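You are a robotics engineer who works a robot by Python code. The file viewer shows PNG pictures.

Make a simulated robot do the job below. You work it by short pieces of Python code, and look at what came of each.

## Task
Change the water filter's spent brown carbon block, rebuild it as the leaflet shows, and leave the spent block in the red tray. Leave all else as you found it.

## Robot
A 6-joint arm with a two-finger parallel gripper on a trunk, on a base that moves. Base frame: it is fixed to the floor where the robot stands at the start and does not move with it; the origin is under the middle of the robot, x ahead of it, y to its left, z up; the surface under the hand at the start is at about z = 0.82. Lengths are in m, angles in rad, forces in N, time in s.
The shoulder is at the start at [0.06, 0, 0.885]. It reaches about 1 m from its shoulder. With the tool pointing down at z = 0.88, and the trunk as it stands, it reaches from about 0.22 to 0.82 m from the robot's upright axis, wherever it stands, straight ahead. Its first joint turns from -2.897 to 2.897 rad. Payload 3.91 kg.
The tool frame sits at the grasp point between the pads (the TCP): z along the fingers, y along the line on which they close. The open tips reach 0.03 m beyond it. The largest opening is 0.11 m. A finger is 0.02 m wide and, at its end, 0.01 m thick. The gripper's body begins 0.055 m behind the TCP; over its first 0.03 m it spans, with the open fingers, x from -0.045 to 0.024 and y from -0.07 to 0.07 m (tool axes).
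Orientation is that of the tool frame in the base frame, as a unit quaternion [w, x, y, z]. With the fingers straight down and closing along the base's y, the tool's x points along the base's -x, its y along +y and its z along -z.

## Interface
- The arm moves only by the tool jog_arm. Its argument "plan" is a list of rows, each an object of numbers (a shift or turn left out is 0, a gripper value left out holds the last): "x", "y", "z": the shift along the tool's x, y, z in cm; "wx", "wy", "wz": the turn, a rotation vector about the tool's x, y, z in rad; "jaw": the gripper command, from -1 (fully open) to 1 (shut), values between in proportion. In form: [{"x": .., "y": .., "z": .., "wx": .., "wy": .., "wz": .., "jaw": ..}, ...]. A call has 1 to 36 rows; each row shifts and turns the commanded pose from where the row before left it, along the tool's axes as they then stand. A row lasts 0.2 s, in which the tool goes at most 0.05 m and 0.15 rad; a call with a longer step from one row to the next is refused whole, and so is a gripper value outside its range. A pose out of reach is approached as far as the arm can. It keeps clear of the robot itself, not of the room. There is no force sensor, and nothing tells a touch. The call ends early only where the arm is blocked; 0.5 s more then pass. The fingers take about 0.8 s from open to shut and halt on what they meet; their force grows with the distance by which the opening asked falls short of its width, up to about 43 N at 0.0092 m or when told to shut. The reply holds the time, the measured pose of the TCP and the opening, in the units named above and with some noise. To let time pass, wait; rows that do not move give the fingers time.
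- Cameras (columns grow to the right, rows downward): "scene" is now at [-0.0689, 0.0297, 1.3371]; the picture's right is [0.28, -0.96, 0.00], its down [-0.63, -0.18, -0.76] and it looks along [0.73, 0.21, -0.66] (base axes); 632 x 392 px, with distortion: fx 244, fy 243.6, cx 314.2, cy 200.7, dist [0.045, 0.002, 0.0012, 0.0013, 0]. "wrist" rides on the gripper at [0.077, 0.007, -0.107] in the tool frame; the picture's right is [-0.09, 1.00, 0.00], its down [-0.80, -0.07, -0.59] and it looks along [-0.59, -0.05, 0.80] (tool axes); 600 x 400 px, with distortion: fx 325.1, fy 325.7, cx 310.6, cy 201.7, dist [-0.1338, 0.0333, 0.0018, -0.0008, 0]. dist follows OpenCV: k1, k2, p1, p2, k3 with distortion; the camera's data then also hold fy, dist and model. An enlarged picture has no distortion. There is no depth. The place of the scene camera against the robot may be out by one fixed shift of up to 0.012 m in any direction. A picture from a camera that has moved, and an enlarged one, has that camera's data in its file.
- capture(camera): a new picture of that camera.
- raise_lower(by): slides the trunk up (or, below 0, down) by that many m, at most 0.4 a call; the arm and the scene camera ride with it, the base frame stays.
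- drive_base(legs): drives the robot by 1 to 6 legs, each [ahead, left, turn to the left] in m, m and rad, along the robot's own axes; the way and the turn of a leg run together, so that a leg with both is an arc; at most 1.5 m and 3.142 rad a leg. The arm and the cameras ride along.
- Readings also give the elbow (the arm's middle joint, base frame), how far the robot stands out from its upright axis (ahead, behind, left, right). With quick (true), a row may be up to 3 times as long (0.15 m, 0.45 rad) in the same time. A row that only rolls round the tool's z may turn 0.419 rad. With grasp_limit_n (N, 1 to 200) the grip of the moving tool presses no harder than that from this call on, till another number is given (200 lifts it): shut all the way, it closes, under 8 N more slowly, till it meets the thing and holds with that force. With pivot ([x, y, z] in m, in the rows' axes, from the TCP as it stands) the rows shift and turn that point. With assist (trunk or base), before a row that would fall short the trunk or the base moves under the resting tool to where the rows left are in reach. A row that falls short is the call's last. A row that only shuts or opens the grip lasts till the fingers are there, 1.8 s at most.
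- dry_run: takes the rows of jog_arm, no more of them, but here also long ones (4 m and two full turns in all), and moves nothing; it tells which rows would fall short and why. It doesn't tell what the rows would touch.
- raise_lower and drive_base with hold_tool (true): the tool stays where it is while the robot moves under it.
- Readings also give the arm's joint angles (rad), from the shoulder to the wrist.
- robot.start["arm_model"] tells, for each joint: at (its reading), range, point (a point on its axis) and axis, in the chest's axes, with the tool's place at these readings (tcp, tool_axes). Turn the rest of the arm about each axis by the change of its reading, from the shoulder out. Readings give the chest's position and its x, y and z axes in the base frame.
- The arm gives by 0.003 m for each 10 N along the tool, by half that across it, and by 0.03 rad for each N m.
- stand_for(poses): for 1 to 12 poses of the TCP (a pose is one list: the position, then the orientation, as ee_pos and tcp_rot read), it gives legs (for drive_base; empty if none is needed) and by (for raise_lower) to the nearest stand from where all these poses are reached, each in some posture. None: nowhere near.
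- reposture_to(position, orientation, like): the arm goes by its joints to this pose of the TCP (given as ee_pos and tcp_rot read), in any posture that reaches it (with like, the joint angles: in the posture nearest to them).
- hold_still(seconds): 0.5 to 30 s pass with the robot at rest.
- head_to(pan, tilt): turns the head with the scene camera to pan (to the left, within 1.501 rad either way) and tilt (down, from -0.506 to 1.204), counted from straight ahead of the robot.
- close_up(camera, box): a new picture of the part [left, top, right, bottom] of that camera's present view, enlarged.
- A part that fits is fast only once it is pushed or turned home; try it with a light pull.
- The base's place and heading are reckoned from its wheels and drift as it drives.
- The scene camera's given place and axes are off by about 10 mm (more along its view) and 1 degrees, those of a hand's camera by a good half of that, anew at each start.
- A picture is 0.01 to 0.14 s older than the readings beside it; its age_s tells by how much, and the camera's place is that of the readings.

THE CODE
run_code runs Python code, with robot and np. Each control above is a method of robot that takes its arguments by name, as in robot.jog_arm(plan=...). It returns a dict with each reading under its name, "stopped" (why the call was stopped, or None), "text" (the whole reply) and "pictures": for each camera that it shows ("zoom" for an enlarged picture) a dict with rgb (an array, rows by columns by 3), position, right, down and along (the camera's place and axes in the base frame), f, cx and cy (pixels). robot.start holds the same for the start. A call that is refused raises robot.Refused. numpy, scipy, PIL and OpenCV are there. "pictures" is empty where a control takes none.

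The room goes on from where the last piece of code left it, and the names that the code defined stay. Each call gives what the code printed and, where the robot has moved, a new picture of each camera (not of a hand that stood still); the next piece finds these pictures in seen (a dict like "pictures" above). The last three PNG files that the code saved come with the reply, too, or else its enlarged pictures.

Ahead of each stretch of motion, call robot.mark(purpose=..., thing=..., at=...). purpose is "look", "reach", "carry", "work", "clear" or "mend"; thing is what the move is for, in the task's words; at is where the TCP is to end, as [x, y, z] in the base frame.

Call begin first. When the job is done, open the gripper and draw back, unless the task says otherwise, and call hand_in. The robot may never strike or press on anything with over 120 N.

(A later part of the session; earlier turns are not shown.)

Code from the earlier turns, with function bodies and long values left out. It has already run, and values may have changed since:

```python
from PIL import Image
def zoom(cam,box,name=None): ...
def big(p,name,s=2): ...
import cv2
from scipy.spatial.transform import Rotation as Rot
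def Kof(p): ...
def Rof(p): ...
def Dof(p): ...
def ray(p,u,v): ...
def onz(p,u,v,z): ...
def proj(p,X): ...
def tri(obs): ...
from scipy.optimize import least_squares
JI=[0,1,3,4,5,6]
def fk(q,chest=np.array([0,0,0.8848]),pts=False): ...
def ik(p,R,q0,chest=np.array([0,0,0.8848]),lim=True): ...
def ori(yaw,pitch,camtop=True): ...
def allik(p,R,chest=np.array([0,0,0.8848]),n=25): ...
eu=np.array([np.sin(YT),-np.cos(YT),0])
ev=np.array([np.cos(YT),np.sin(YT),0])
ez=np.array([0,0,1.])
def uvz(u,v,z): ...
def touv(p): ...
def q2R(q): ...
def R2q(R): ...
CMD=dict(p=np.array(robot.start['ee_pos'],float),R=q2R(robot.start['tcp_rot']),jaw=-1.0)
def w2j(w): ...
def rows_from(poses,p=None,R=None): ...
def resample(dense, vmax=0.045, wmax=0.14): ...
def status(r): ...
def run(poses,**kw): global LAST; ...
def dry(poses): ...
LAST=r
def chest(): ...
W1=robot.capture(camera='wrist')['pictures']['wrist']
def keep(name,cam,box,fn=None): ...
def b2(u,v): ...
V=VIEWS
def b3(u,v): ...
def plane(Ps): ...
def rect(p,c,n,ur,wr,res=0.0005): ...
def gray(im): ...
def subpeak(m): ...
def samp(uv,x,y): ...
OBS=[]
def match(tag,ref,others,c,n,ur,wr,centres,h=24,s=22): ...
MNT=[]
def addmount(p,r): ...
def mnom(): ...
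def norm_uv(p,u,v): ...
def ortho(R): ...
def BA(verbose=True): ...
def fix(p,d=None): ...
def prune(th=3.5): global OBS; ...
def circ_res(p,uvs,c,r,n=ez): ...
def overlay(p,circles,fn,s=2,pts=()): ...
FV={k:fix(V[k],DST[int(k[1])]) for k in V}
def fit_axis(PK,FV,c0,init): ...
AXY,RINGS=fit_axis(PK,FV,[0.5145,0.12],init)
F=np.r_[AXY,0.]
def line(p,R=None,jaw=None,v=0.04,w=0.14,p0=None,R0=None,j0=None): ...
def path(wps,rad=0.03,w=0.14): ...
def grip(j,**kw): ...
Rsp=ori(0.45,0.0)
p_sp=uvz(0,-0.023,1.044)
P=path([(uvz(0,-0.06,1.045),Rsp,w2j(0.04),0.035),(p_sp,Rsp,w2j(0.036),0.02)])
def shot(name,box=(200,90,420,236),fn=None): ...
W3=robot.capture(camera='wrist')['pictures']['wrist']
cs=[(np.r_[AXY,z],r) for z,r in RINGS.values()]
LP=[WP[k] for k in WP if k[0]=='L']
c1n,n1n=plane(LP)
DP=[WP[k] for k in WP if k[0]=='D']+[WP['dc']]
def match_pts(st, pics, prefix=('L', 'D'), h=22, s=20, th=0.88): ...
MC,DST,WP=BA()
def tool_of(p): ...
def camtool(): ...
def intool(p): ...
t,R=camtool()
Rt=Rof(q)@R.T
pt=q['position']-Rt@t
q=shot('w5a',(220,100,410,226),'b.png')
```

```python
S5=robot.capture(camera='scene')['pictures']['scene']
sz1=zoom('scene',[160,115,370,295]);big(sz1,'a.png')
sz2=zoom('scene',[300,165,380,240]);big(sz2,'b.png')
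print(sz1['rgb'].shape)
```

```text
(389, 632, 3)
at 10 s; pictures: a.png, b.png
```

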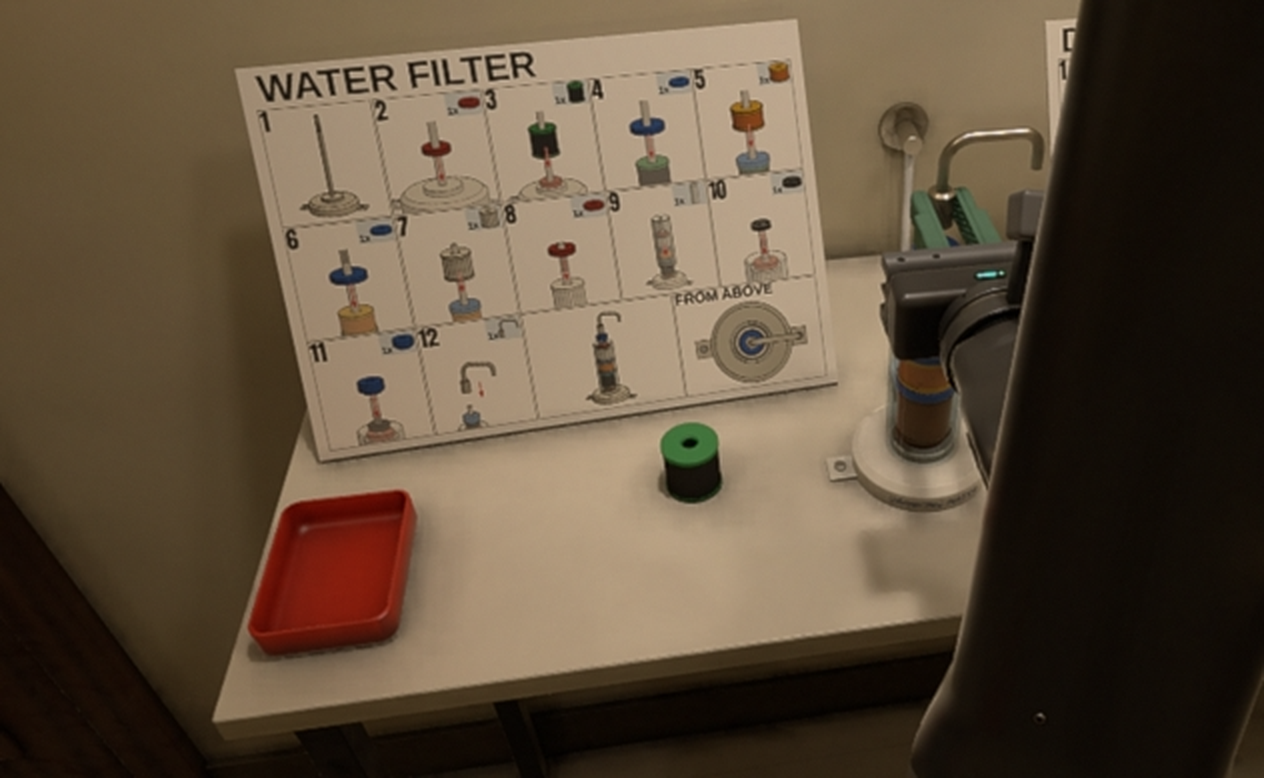

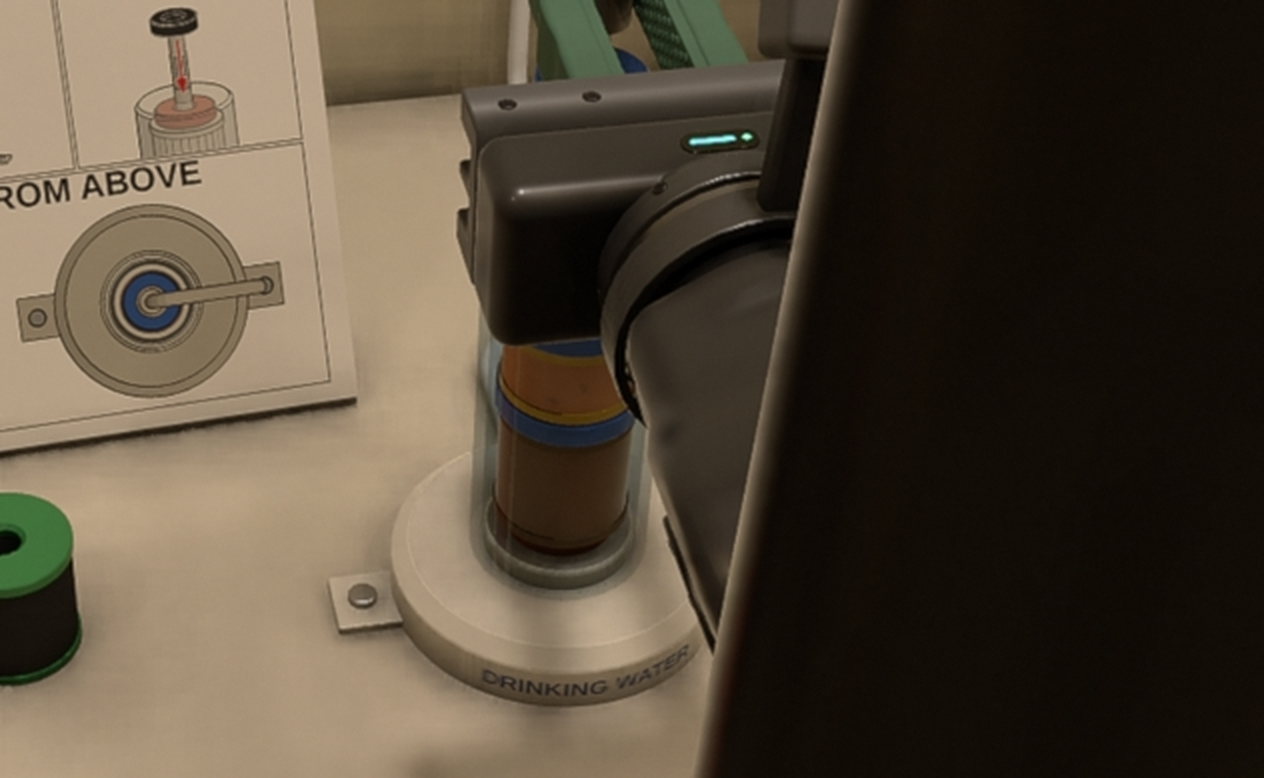

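```python
SC=np.zeros(6)
def sfix(p,sc=None):
    sc=SC if sc is None else sc
    q=dict(p);R=ortho(Rof(p));q['position']=np.array(p['position'])+R@sc[:3];R2=R@Rot.from_rotvec(sc[3:]).as_matrix();q['right'],q['down'],q['along']=R2.T;return q
sob=[(sz2,WP['lugL'],b2(362,594)),(sz1,WP['gh'],b2(690,441)),(sz1,np.r_[AXY,1.0553+0.011],b2(944,193))]
def scene_match(p,h=22,s=45):
    out=[]
    for nm in [k for k in WP if k[0]=='L' and k[1:].isdigit()]:
        ref=max([o for o in OBS if o[0]==nm],key=lambda o:o[2]['f']/np.linalg.norm(WP[nm]-o[2]['position']))
        pr=fix(ref[2],DST[ref[1]]);d=ray(pr,ref[3],ref[4]);X=pr['position']+d*((WP[nm]-pr['position'])@d)
        e=0.0005*h;imr,_,_=rect(pr,X,n1n,(-e,e+1e-4),(-e,e+1e-4))
        e=0.0005*(h+s);im,uv,_=rect(sfix(p),X,n1n,(-e,e+1e-4),(-e,e+1e-4))
        pk=subpeak(cv2.matchTemplate(gray(im),gray(imr),cv2.TM_CCOEFF_NORMED))
        if pk and pk[2]>0.88: out.append((p,WP[nm],samp(uv,h+pk[0],h+pk[1])))
    return out
def sfit(sob):
    f=lambda x:np.r_[np.concatenate([(proj(sfix(p,x),X)[0]-uv)*600/p['f']/0.6 for p,X,uv in sob]),x[:3]/0.012,x[3:]/0.017]
    s=least_squares(f,SC,x_scale=0.001,loss='soft_l1');print(len(sob),s.x*1000,f(s.x)[:-6].round(1));return s.x
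SC=sfit(sob);sob+=scene_match(sz1);SC=sfit(sob)
def topview(p,ur=(-0.55,0.25),vr=(-0.2,0.2),z=0.819,res=0.0007):
    us=np.arange(*ur,res);vs=np.arange(*vr,res)[::-1]
    G=F+us[None,:,None]*eu+vs[:,None,None]*ev+z*ez
    uv=proj(p,G.reshape(-1,3)).reshape(len(vs),len(us),2).astype(np.float32)
    im=cv2.remap(p['rgb'],uv[...,0],uv[...,1],cv2.INTER_CUBIC)
    for u in np.arange(np.ceil(ur[0]*20)/20,ur[1],0.05):
        x=int((u-ur[0])/res);cv2.line(im,(x,0),(x,im.shape[0]),(0,120,120),1);cv2.putText(im,'%.2f'%u,(x+2,12),0,0.4,(0,255,255))
    for v in np.arange(np.ceil(vr[0]*20)/20,vr[1],0.05):
        y=int((vs[0]-v)/res);cv2.line(im,(0,y),(im.shape[1],y),(0,120,120),1);cv2.putText(im,'%.2f'%v,(2,y-2),0,0.4,(0,255,255))
    return im
Image.fromarray(np.vstack([topview(sfix(sz1)),topview(fix(W1,DST[1]))])).save('a.png')
for n,uv in dict(e1=(214,722),e2=(960,615),lc=(320,460),rc=(837,384),gb=(692,500)).items(): print(n,touv(onz(sfix(sz1),*b2(*uv),0.819)))
```

```text
3 [  2.3274   1.9891   6.0369 -12.8743  13.0767  -7.2504] [-0.1  0.3  0.3 -0.1 -0.1 -0.1]
17 [-2.6403 13.9694 -2.0907  2.6955 19.0219 -4.1609] [ 0.1  0.6  2.   0.1 -0.9  0.1  0.2 -0.2 -0.  -0.1 -0.1 -0.3 -0.1 -0.2 -0.1  0.1  0.   0.1  0.1 -0.   0.   0.2 -0.1 -0.  -0.1 -0.3  0.  -0.1 -0.2
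 -0.1  0.1  0.3  0.  -0.1]
e1 [-0.4911 -0.1514  0.819 ]
e2 [-0.0065 -0.1505  0.819 ]
lc [-0.4689  0.078   0.819 ]
rc [-0.0487  0.1021  0.819 ]
gb [-0.182  -0.0126  0.819 ]
at 10 s; pictures: a.png
```

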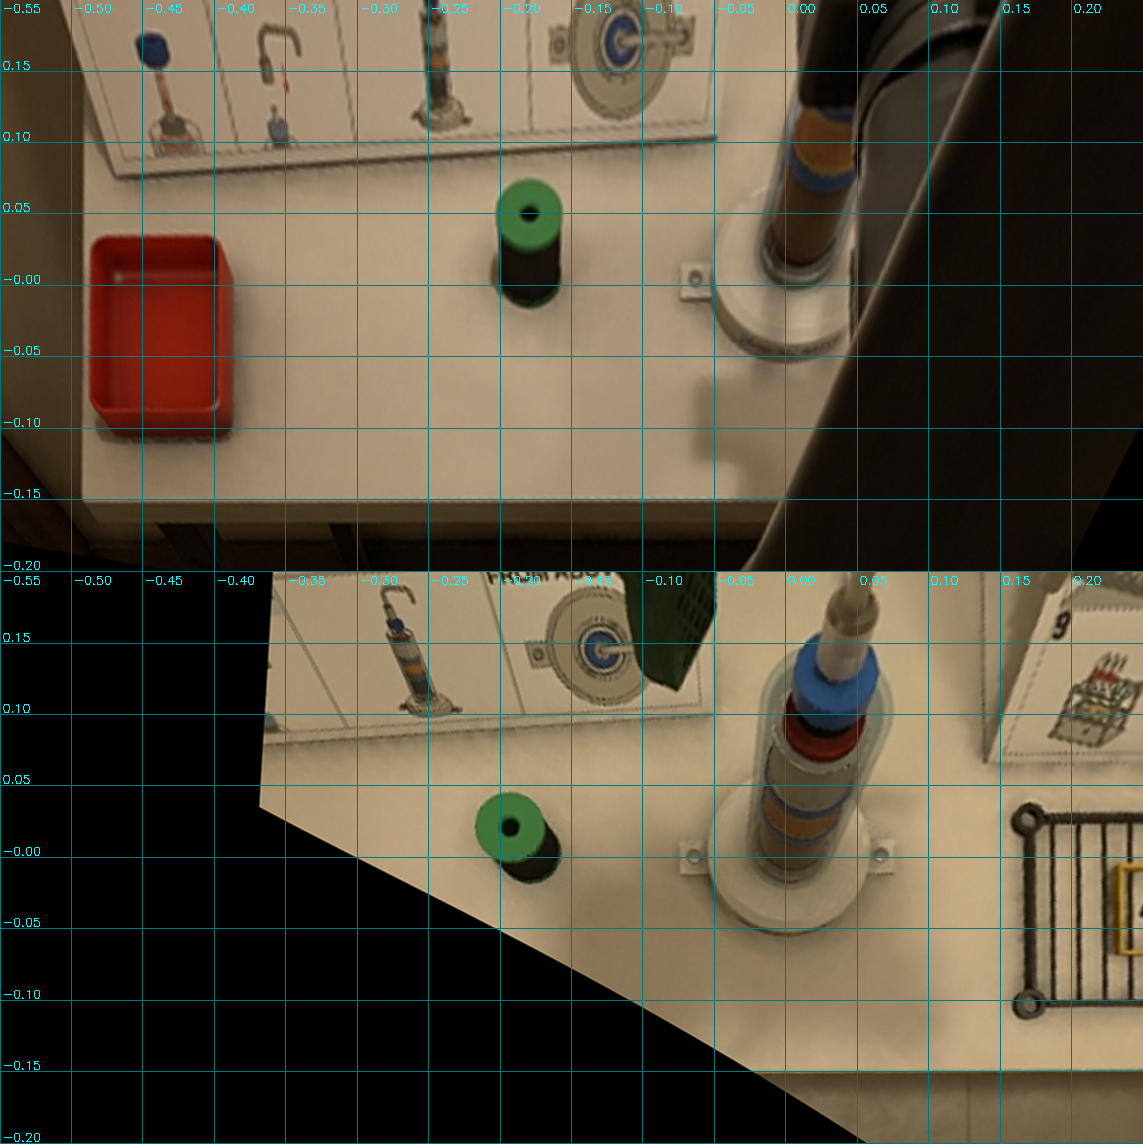

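```python
sz3=zoom('scene',[255,205,305,237]);big(sz3,'a.png')
def check(P,chestz=None):
    q=np.array(LAST['joint angles']);ch=chest().copy();out=[];mx=0
    for p,R,_ in P:
        qn,e=ik(p,R,q,ch);mx=max(mx,np.abs(qn-q).max());q=qn;out.append(np.r_[q[JI],e])
    out=np.array(out);print('rows',len(P),'max step %.2f'%mx,'min',out.min(0).round(2),'max',out.max(0).round(3))
    return out
Rpk=ori(0.45+1.0,np.pi/2)@Rot.from_rotvec([0.06,0,0]).as_matrix()
print('outlet dir z',Rpk[2,1])
ZT=0.818
def spout_place(h): return uvz(-0.31,-0.105,ZT+0.009+h)-Rpk@np.array([0,0,0.024])
P=path([(p_sp+ez*0.045,None,None,0.02,0.012),(uvz(-0.09,-0.07,1.08),ori(1.15,0.45),None,0.045,0.05),(uvz(-0.24,-0.10,0.97),ori(1.5,1.15),None,0.045,0.05),(spout_place(0.02),Rpk,None,0.04)])
check(P);dry(P)
```

```text
outlet dir z -0.0599640064794446
rows 18 max step 0.22 min [-1.13  0.09  1.74  0.08  0.68  0.42  0.  ] max [0.116 0.603 2.133 2.452 1.004 2.764 0.   ]
every row is in reach
at 10 s; pictures: scene, wrist, a.png
```

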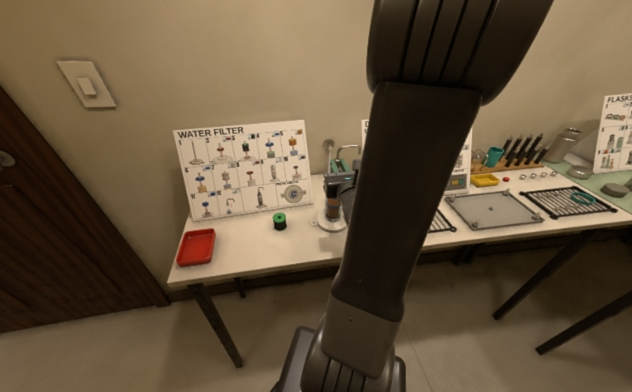

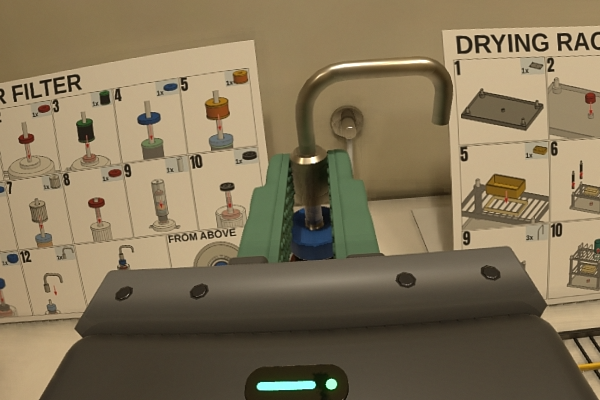

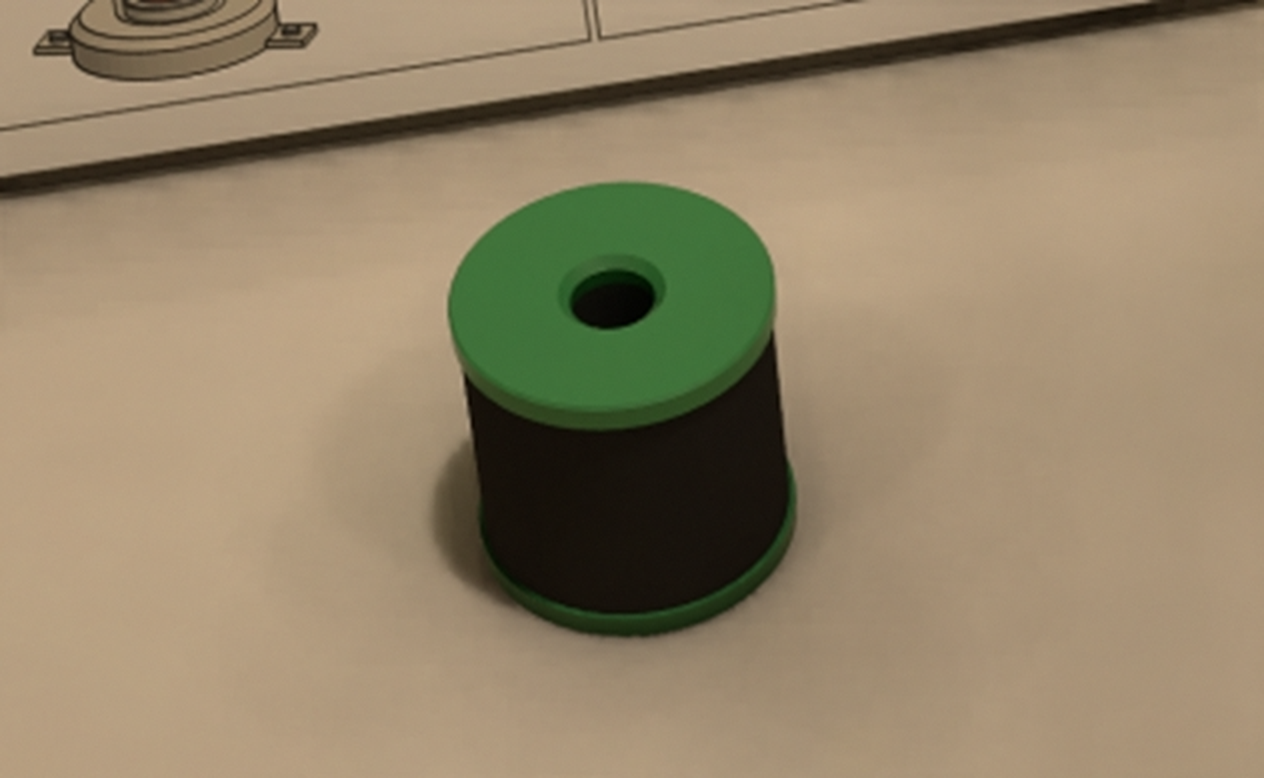

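```python
FV['sz3']=sfix(sz3);FV['w1c']=fix(V['w1c'],DST[1])
PKg={'top':[('sz3',[(449,305),(500,218),(620,181),(740,220),(775,285),(720,376),(600,411),(490,377)]),('w1c',[(444,490),(500,345),(680,252),(780,293),(804,380),(740,540),(570,627),(475,585)])],
'bot':[('sz3',[(520,603),(570,628),(630,635),(720,612),(780,563)]),('w1c',[(324,425),(365,305),(450,227),(530,203),(350,505)])],
'hole':[('sz3',[(558,296),(612,253),(666,285),(612,330)]),('w1c',[(564,465),(640,383),(683,420),(606,508)])]}
GXY,GR=fit_axis(PKg,FV,[0.44,0.28],dict(top=(0.865,0.022),bot=(0.82,0.022),hole=(0.865,0.007)))
```

```text
axis [0.4408 0.2839] [-0.1793  0.0039  0.    ] rms 0.905482742516639
top [0.864  0.0219]
bot [0.8197 0.0217]
hole [0.8644 0.0073]
at 10 s; pictures: none, as the robot has not moved
```

```python
ZT=0.8195
robot.mark(purpose='carry',thing='spout: lay it on the table',at=spout_place(0).tolist())
P=path([(p_sp+ez*0.045,None,None,0.02,0.012),(uvz(-0.09,-0.07,1.08),ori(1.15,0.45),None,0.045,0.05),(uvz(-0.24,-0.10,0.97),ori(1.5,1.15),None,0.045,0.05),(spout_place(0.035),Rpk,None,0.04,0.015),(spout_place(0.004),Rpk,None,0.015)])
run(P)
W6=robot.capture(camera='wrist')['pictures']['wrist'];addmount(W6,LAST)
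shot('w6a',(260,40,480,230),'a.png')
big(zoom('scene',[200,195,300,275]),'b.png')
big(zoom('scene',[300,150,380,235]),'c.png')
```

```text
t 15.3 stopped None | tcp uvz [-0.3085 -0.105   0.8588] err mm [-0.8 -1.2  2.3] rot err mrad [ 2.3  5.  -2.4] width 0.0171 q [-1.124  0.625  1.754  0.089  0.782  2.752] chest z 0.9853
at 15 s; pictures: scene, wrist, a.png, b.png, c.png
```

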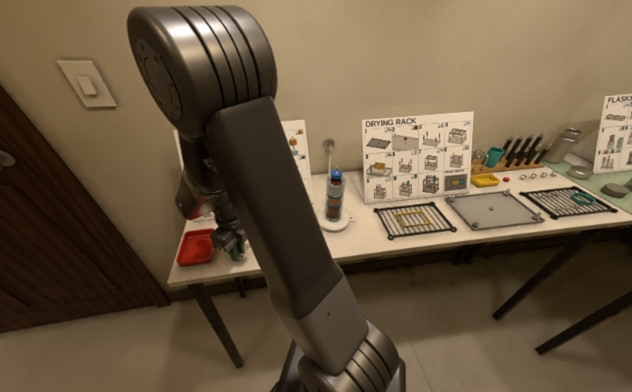

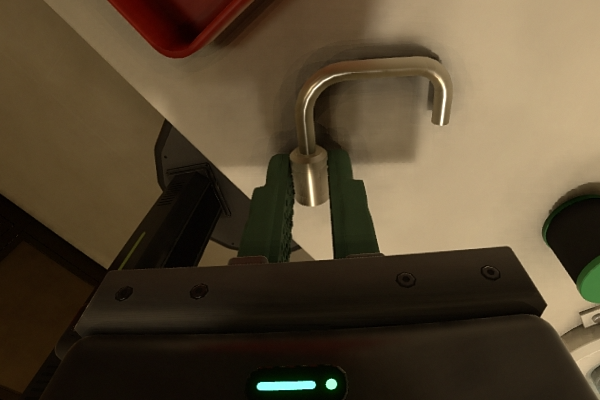

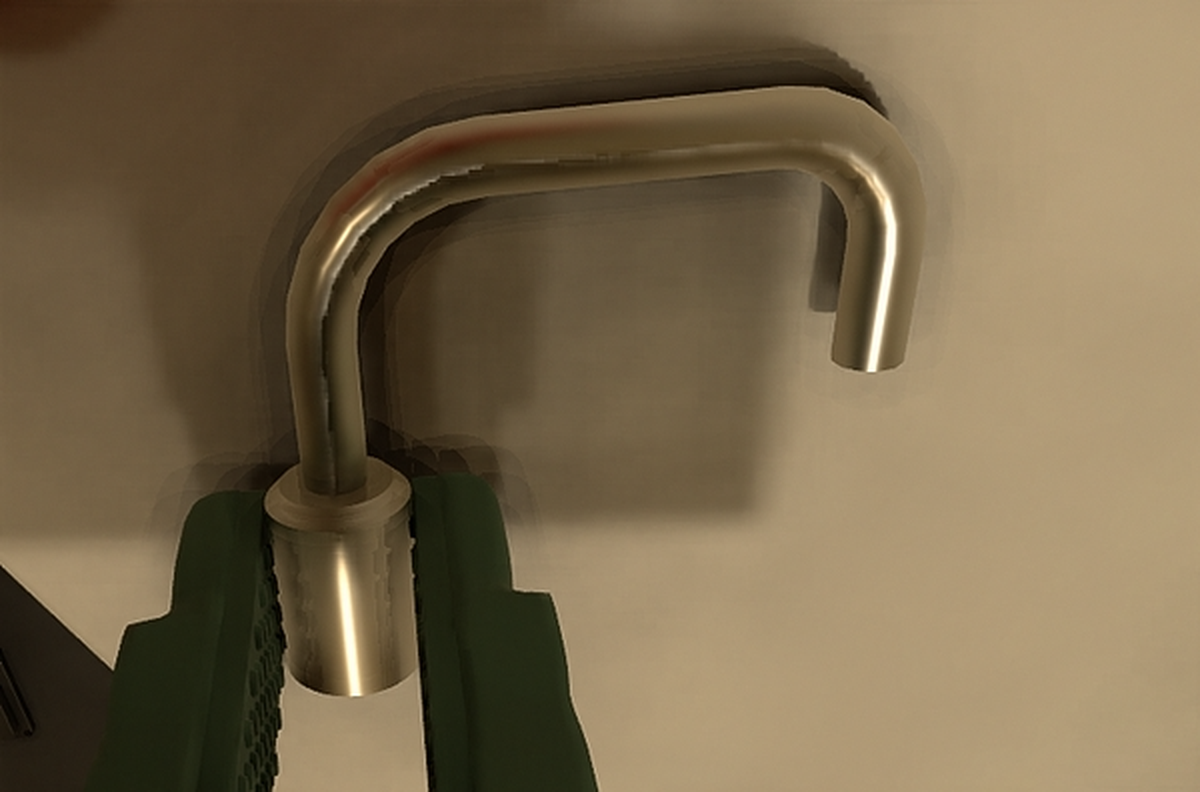

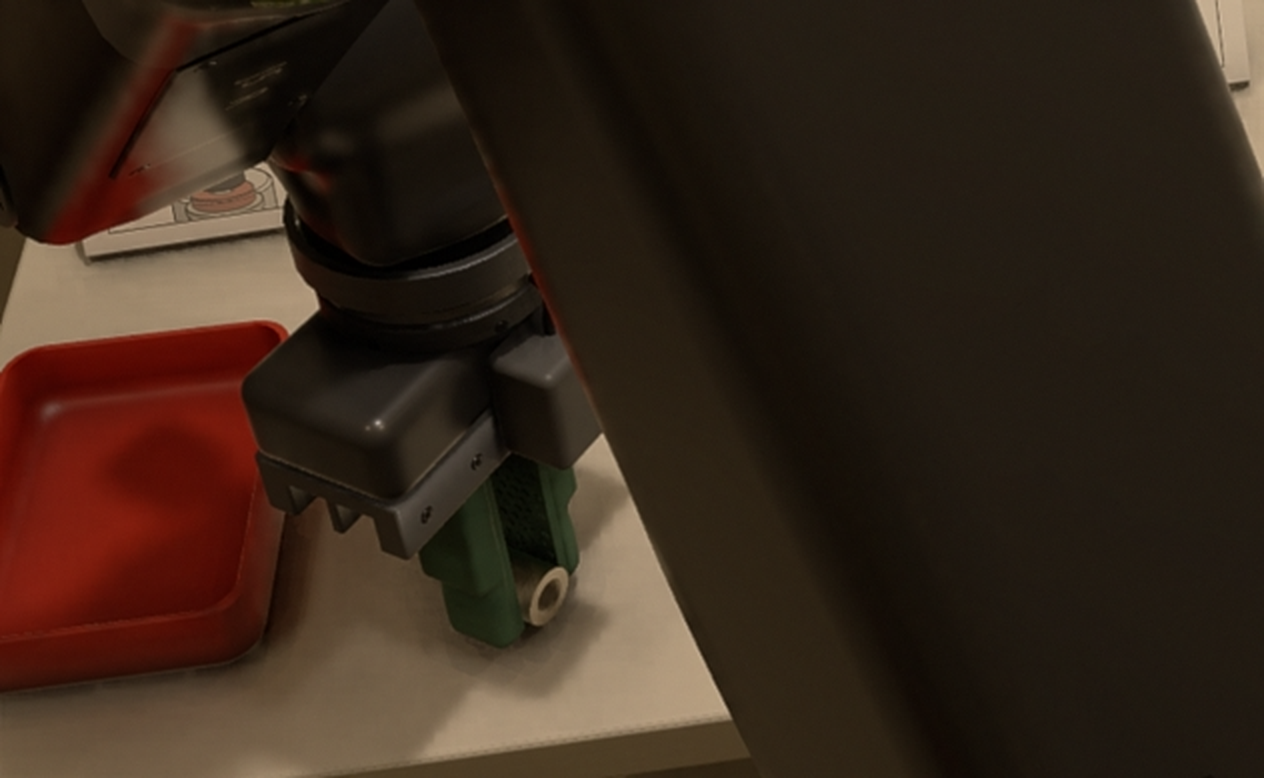

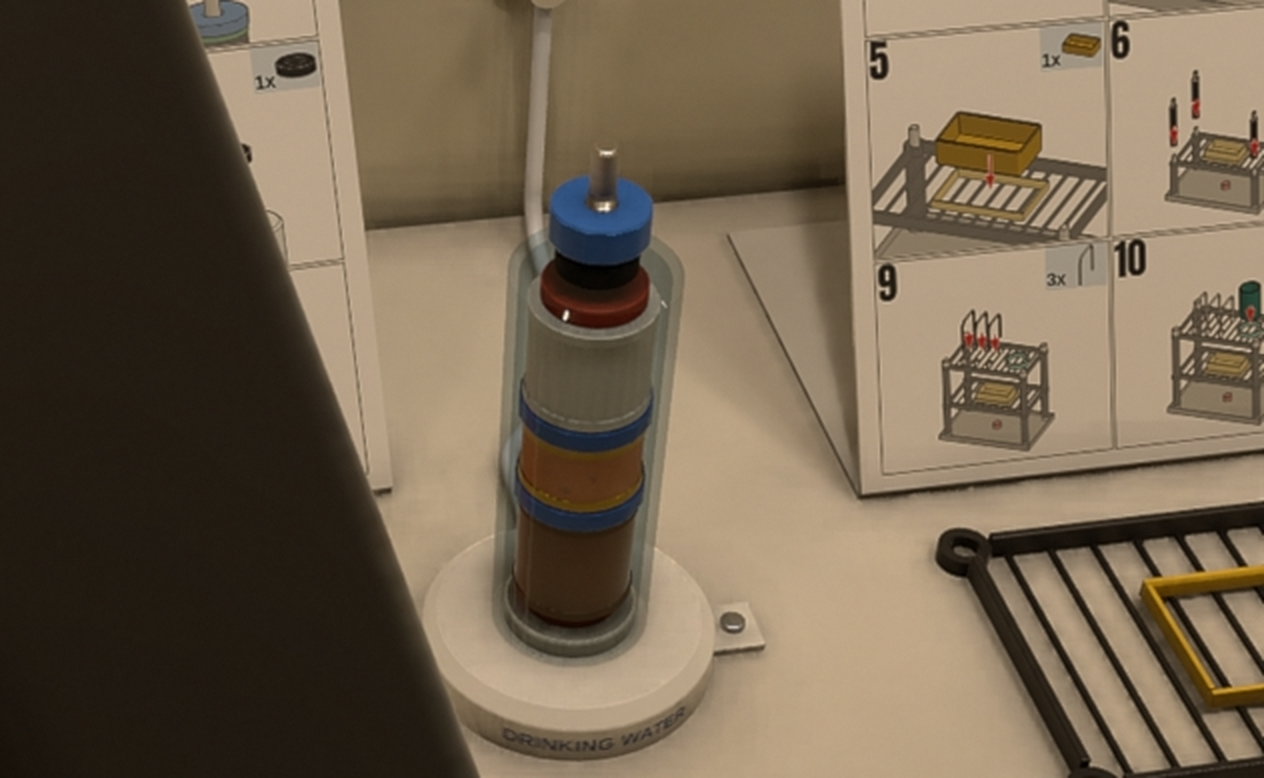

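```python
sz6=zoom('scene',[305,155,370,235])
run(line(spout_place(-0.002),v=0.003))
shot('w7a',(260,40,480,230),'a.png')
big(zoom('scene',[210,230,270,275]),'b.png')
```

```text
t 16.2 stopped None | tcp uvz [-0.3094 -0.1045  0.8521] err mm [-0.7 -0.2  1.6] rot err mrad [ 0.8  3.7 -2.4] width 0.0171 q [-1.124  0.639  1.758  0.091  0.768  2.751] chest z 0.9853
at 16 s; pictures: scene, wrist, a.png, b.png
```

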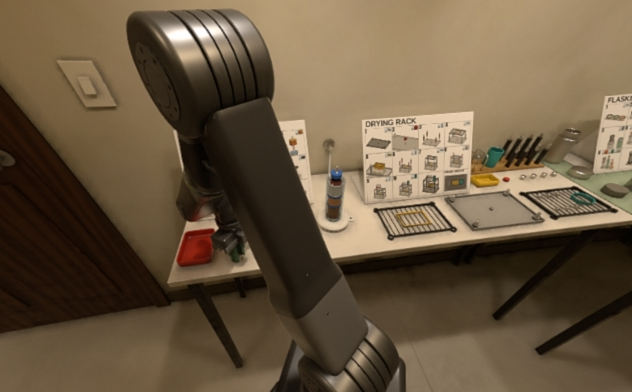

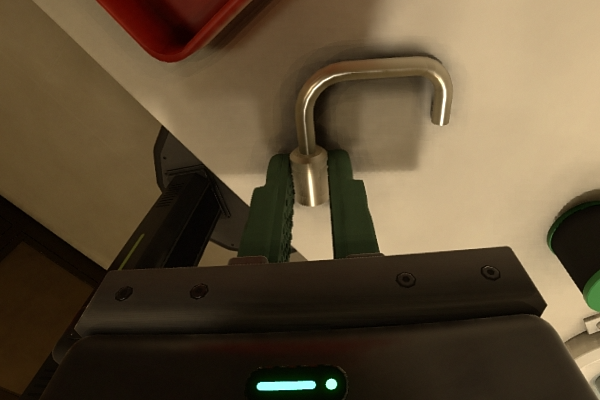

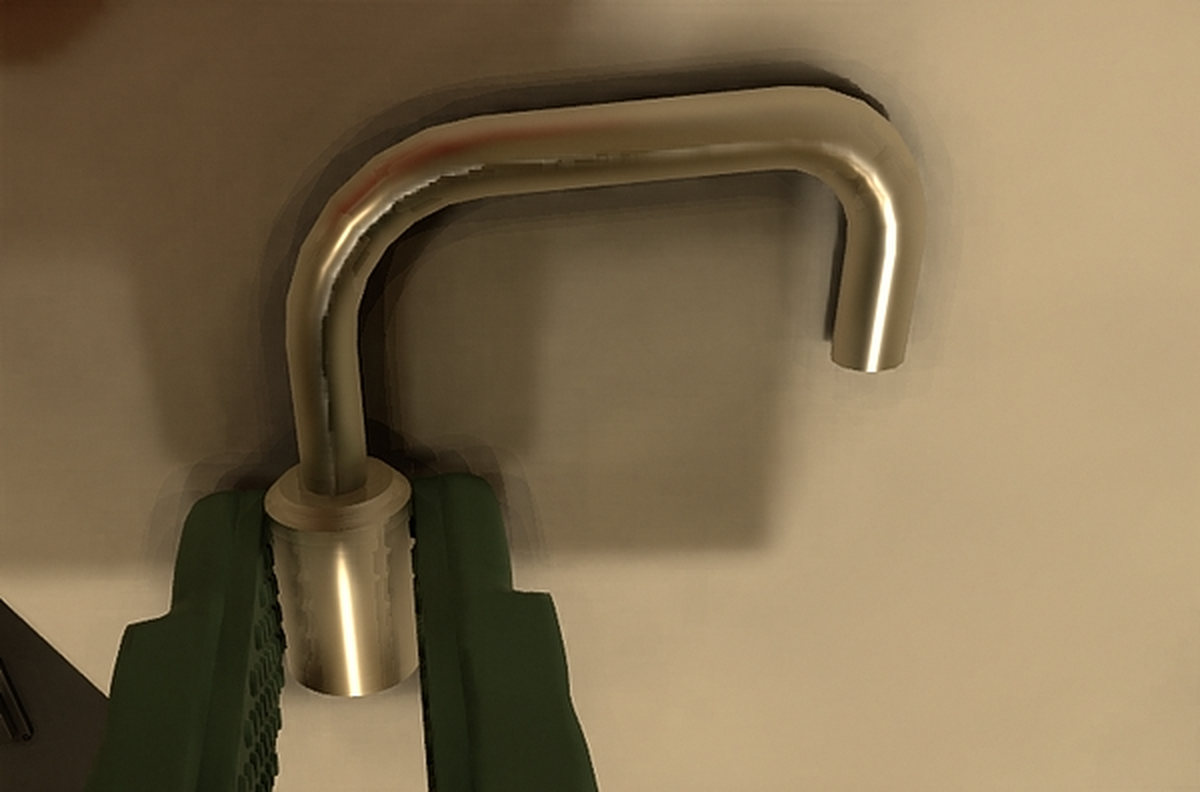

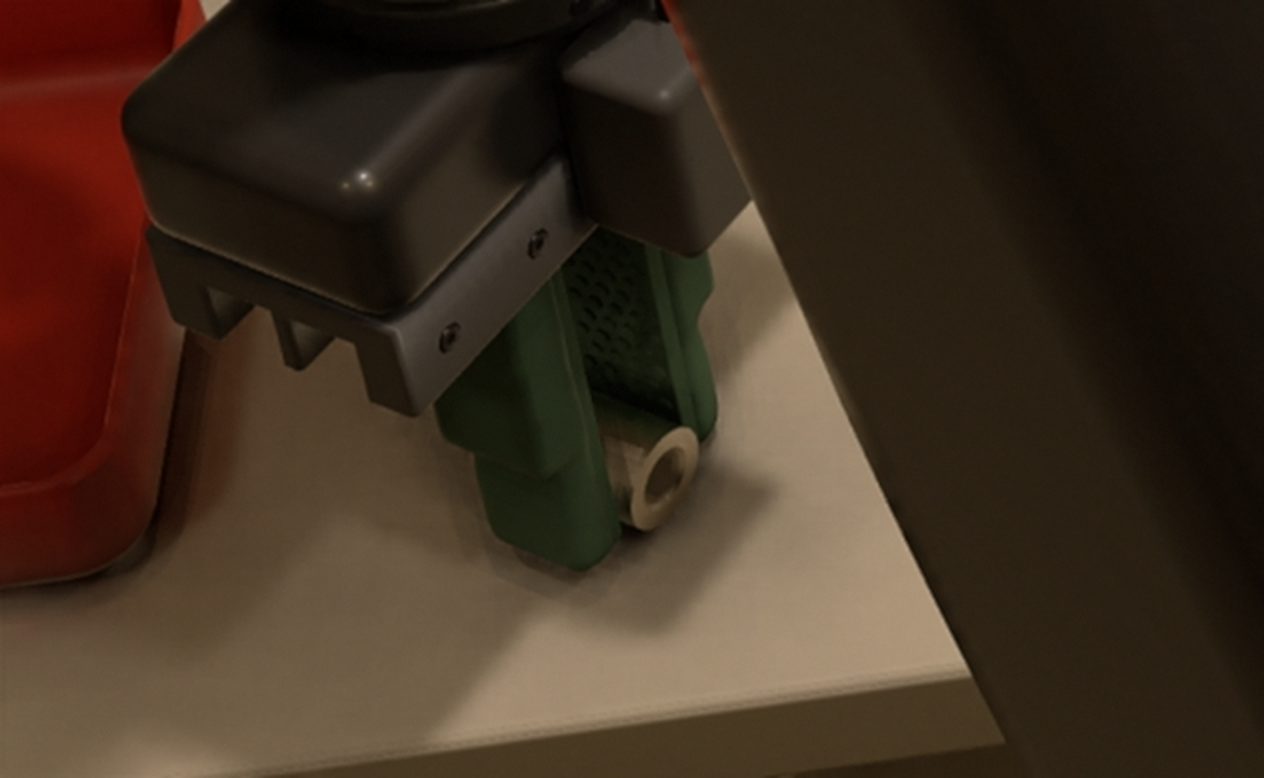

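```python
def flow(pa,pb,boxes):
    out=[]
    for (x0,y0,x1,y1) in boxes:
        a=cv2.GaussianBlur(cv2.cvtColor(pa['rgb'],cv2.COLOR_RGB2GRAY).astype(np.float32),(0,0),1.0);b=cv2.GaussianBlur(cv2.cvtColor(pb['rgb'],cv2.COLOR_RGB2GRAY).astype(np.float32),(0,0),1.0)
        s=20;X0=max(0,x0-s);Y0=max(0,y0-s)
        pk=subpeak(cv2.matchTemplate(b[Y0:y1+s,X0:x1+s],a[y0:y1,x0:x1],cv2.TM_CCOEFF_NORMED))
        out.append(None if pk is None else (round(float(pk[0]+X0-x0),2),round(float(pk[1]+Y0-y0),2),round(pk[2],3)))
    return out
Wa=robot.capture(camera='wrist')['pictures']['wrist']
run(line(spout_place(-0.004),v=0.002))
Wb=robot.capture(camera='wrist')['pictures']['wrist']
bx=[(150,25,205,70),(535,195,585,255),(400,50,465,135)]
print('6mm',flow(W6,Wa,bx));print('2mm',flow(Wa,Wb,bx))
```

```text
t 16.6 stopped None | tcp uvz [-0.3095 -0.1045  0.852 ] err mm [-0.8 -0.1  3.5] rot err mrad [ 3.6  3.5 -2.5] width 0.0171 q [-1.124  0.637  1.758  0.089  0.764  2.752] chest z 0.9854
6mm [(-6.77, 4.05, 0.999), (5.08, 7.04, 0.999), (0.04, 0.65, 0.954)]
2mm [(0.28, 0.14, 0.999), (-0.17, -0.1, 1.0), (0.02, -0.02, 0.999)]
at 17 s; pictures: scene, wrist
```

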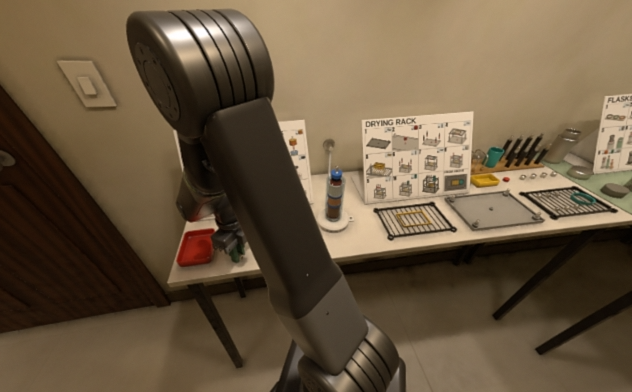

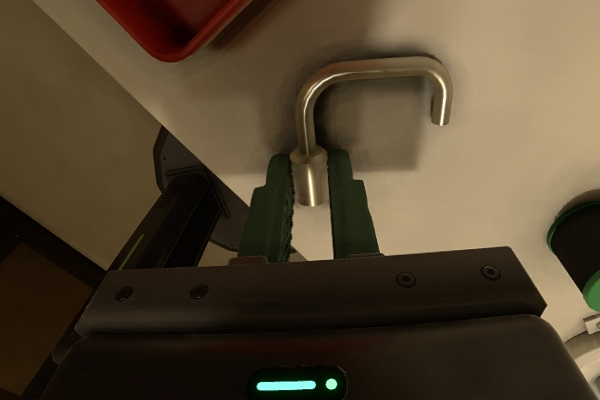

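```python
ZT=0.819
robot.mark(purpose='clear',thing='spout',at=spout_place(0.05).tolist())
pS=spout_place(-0.001)
run([(pS,Rpk,w2j(0.030)),(pS,Rpk,w2j(0.030)),(pS,Rpk,w2j(0.030))])
shot('w8a',(260,40,480,230),'a.png')
big(zoom('scene',[210,230,270,275]),'b.png')
```

```text
t 17.5 stopped None | tcp uvz [-0.3095 -0.1043  0.8523] err mm [-0.6  0.   1.3] rot err mrad [ 2.3  5.  -2.4] width 0.0297 q [-1.126  0.635  1.759  0.089  0.766  2.754] chest z 0.9852
at 18 s; pictures: scene, wrist, a.png, b.png
```

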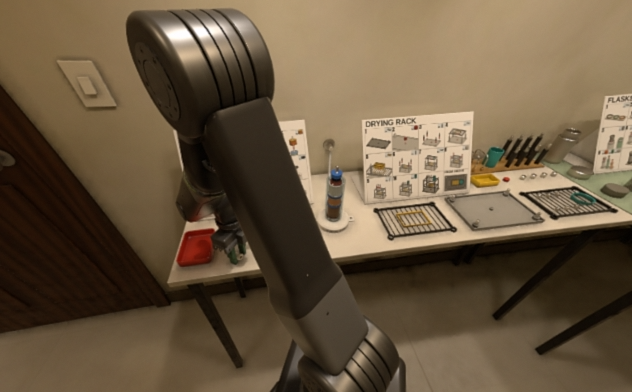

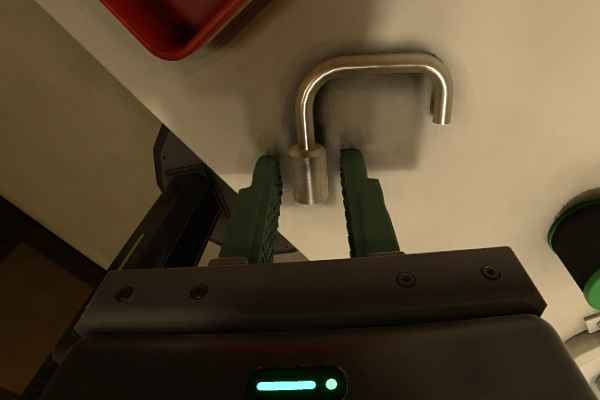

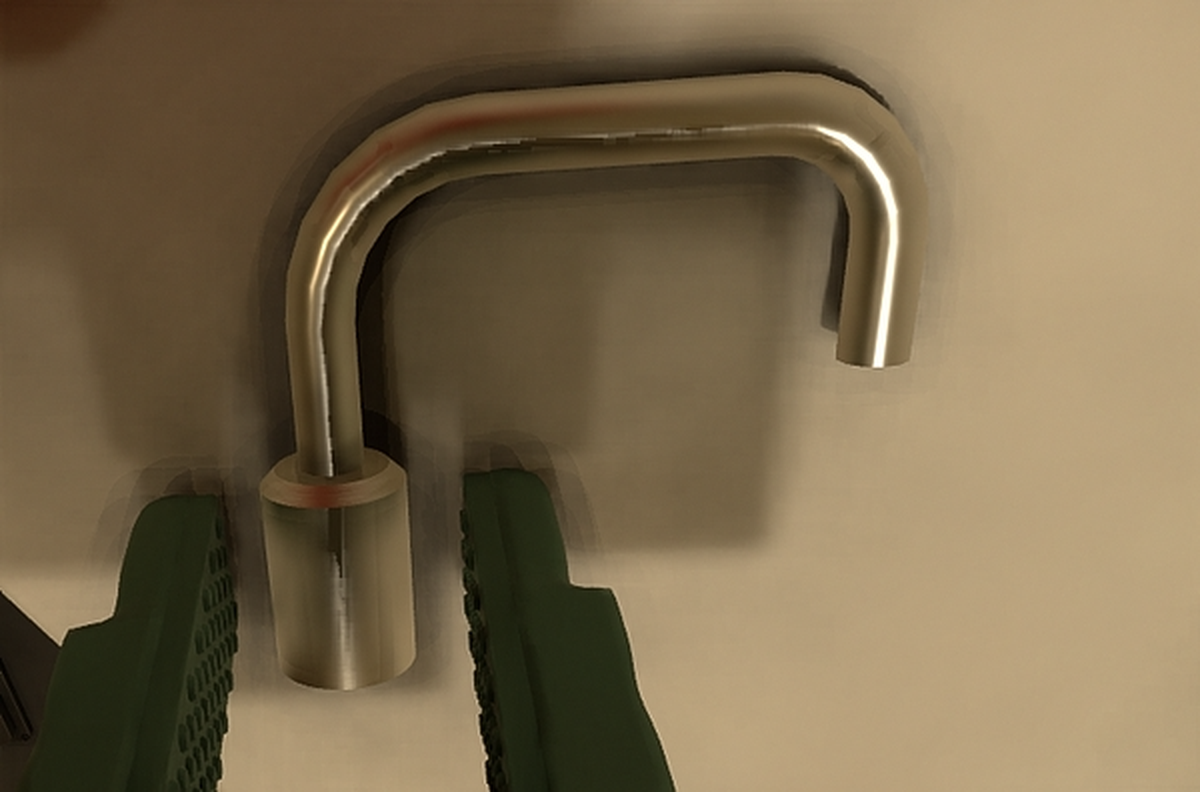

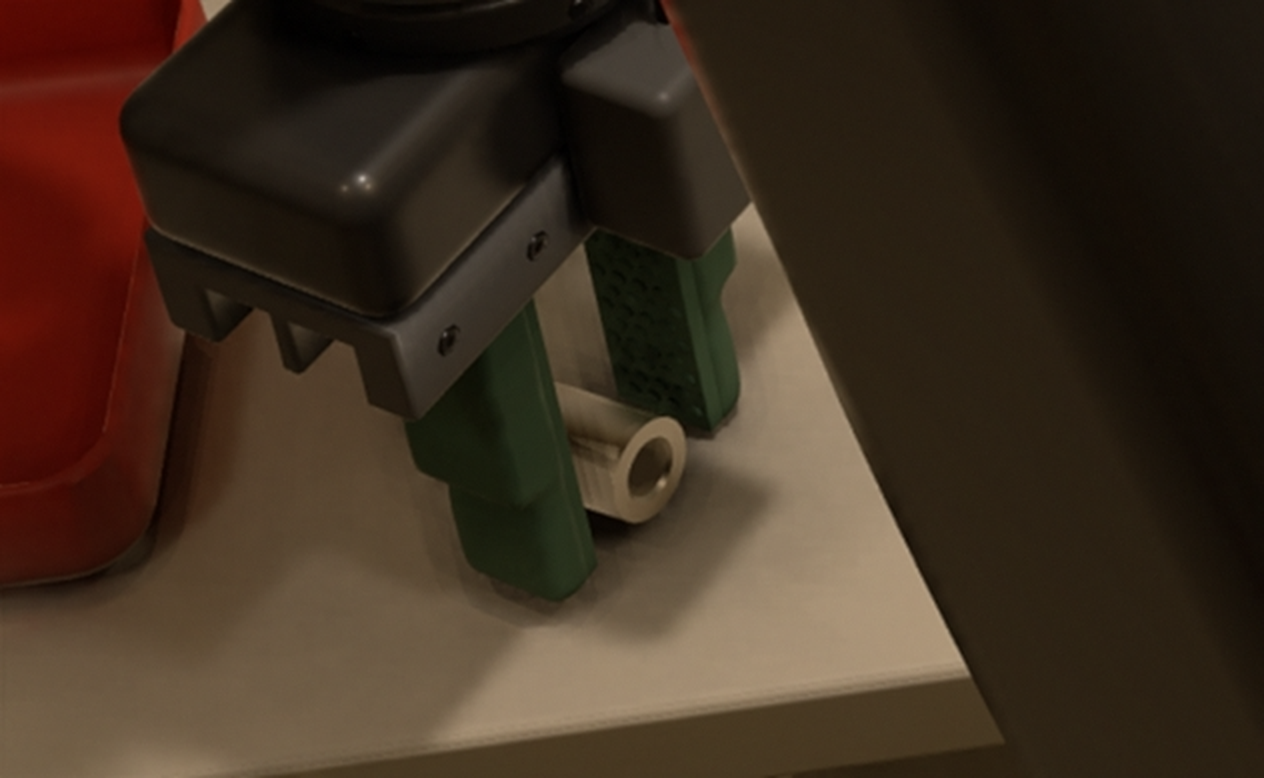

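```python
sz8=zoom('scene',[222,240,258,268])
def RD(yaw): return ori(yaw,np.pi/2)
Rn=RD(0.8)
robot.mark(purpose='reach',thing='blue nut of the water filter',at=uvz(0,0,1.040).tolist())
P=path([(pS+ez*0.07,None,None,0.03),(uvz(-0.13,-0.04,1.10),RD(1.05),w2j(0.05),0.047,0.06),(uvz(0,0,1.115),Rn,None,0.045,0.025),(uvz(0,0,1.085),Rn,None,0.02)])
check(P);run(P)
W9=robot.capture(camera='wrist')['pictures']['wrist'];addmount(W9,LAST)
q=shot('w9a',(235,85,385,185))
cs=[(np.r_[AXY,z],r) for k,(z,r) in RINGS.items() if k in('nut_top','nut_bot','hous_top')]
overlay(q,cs,'a.png')
```

```text
rows 14 max step 0.10 min [-1.12  0.29  1.31 -0.    0.81  2.74  0.  ] max [-0.394  0.609  1.749  0.079  1.466  2.793  0.   ]
t 20.7 stopped None | tcp uvz [-0.0004  0.      1.0857] err mm [-0.1  0.3  0.7] rot err mrad [-1.1 -2.6  1.1] width 0.0499 q [-0.398  0.393  1.346 -0.002  1.403  2.74 ] chest z 0.984
at 21 s; pictures: scene, wrist, a.png
```

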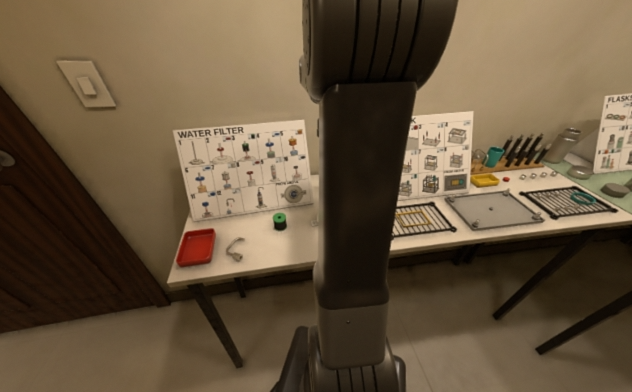

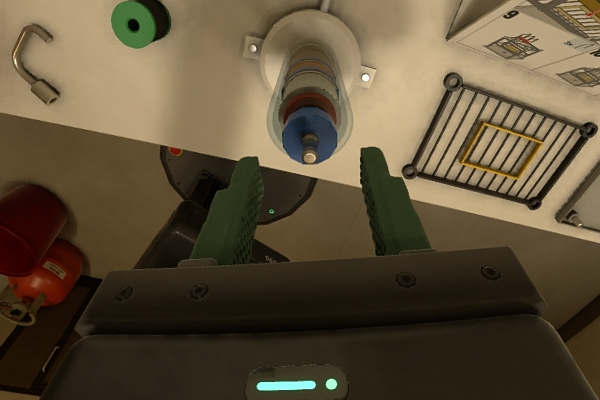

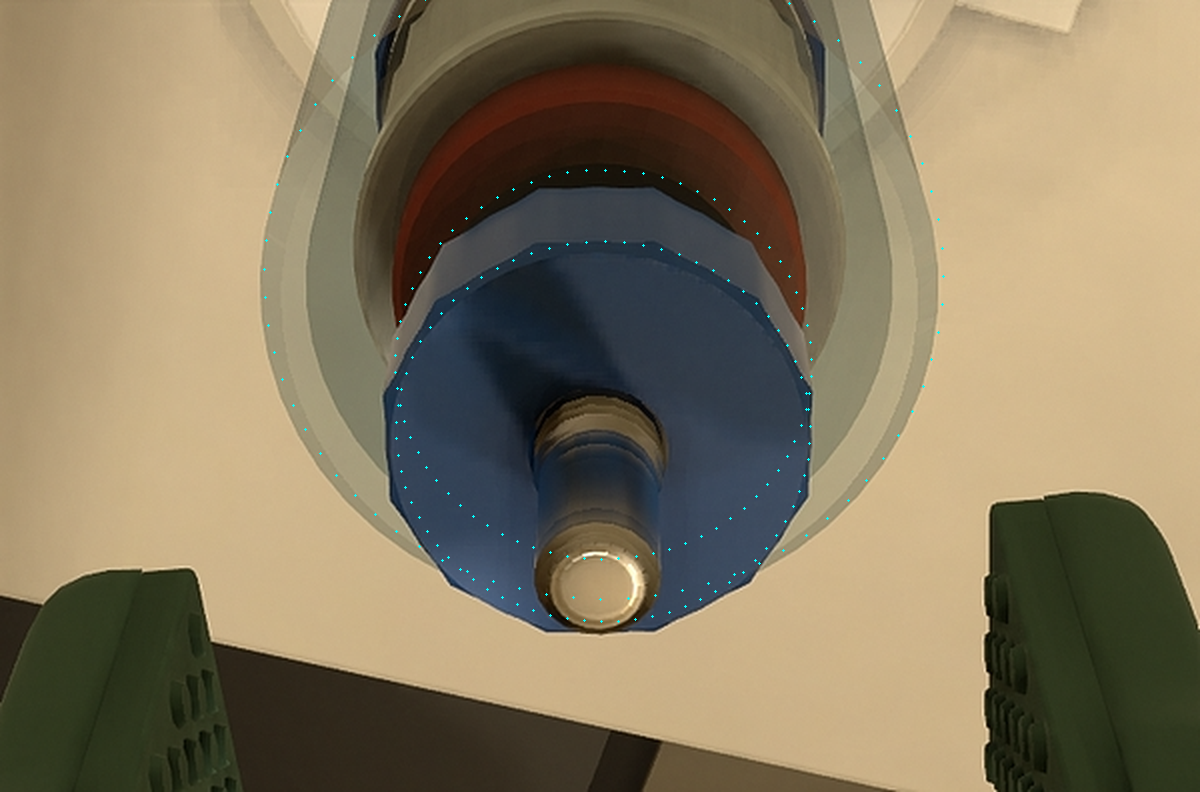

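```python
shot('w9b',(235,5,390,107),'a.png');shot('w9c',(395,60,560,215),'b.png');shot('w9d',(90,0,190,66),'c.png');
```

```text
at 21 s; pictures: a.png, b.png, c.png
```

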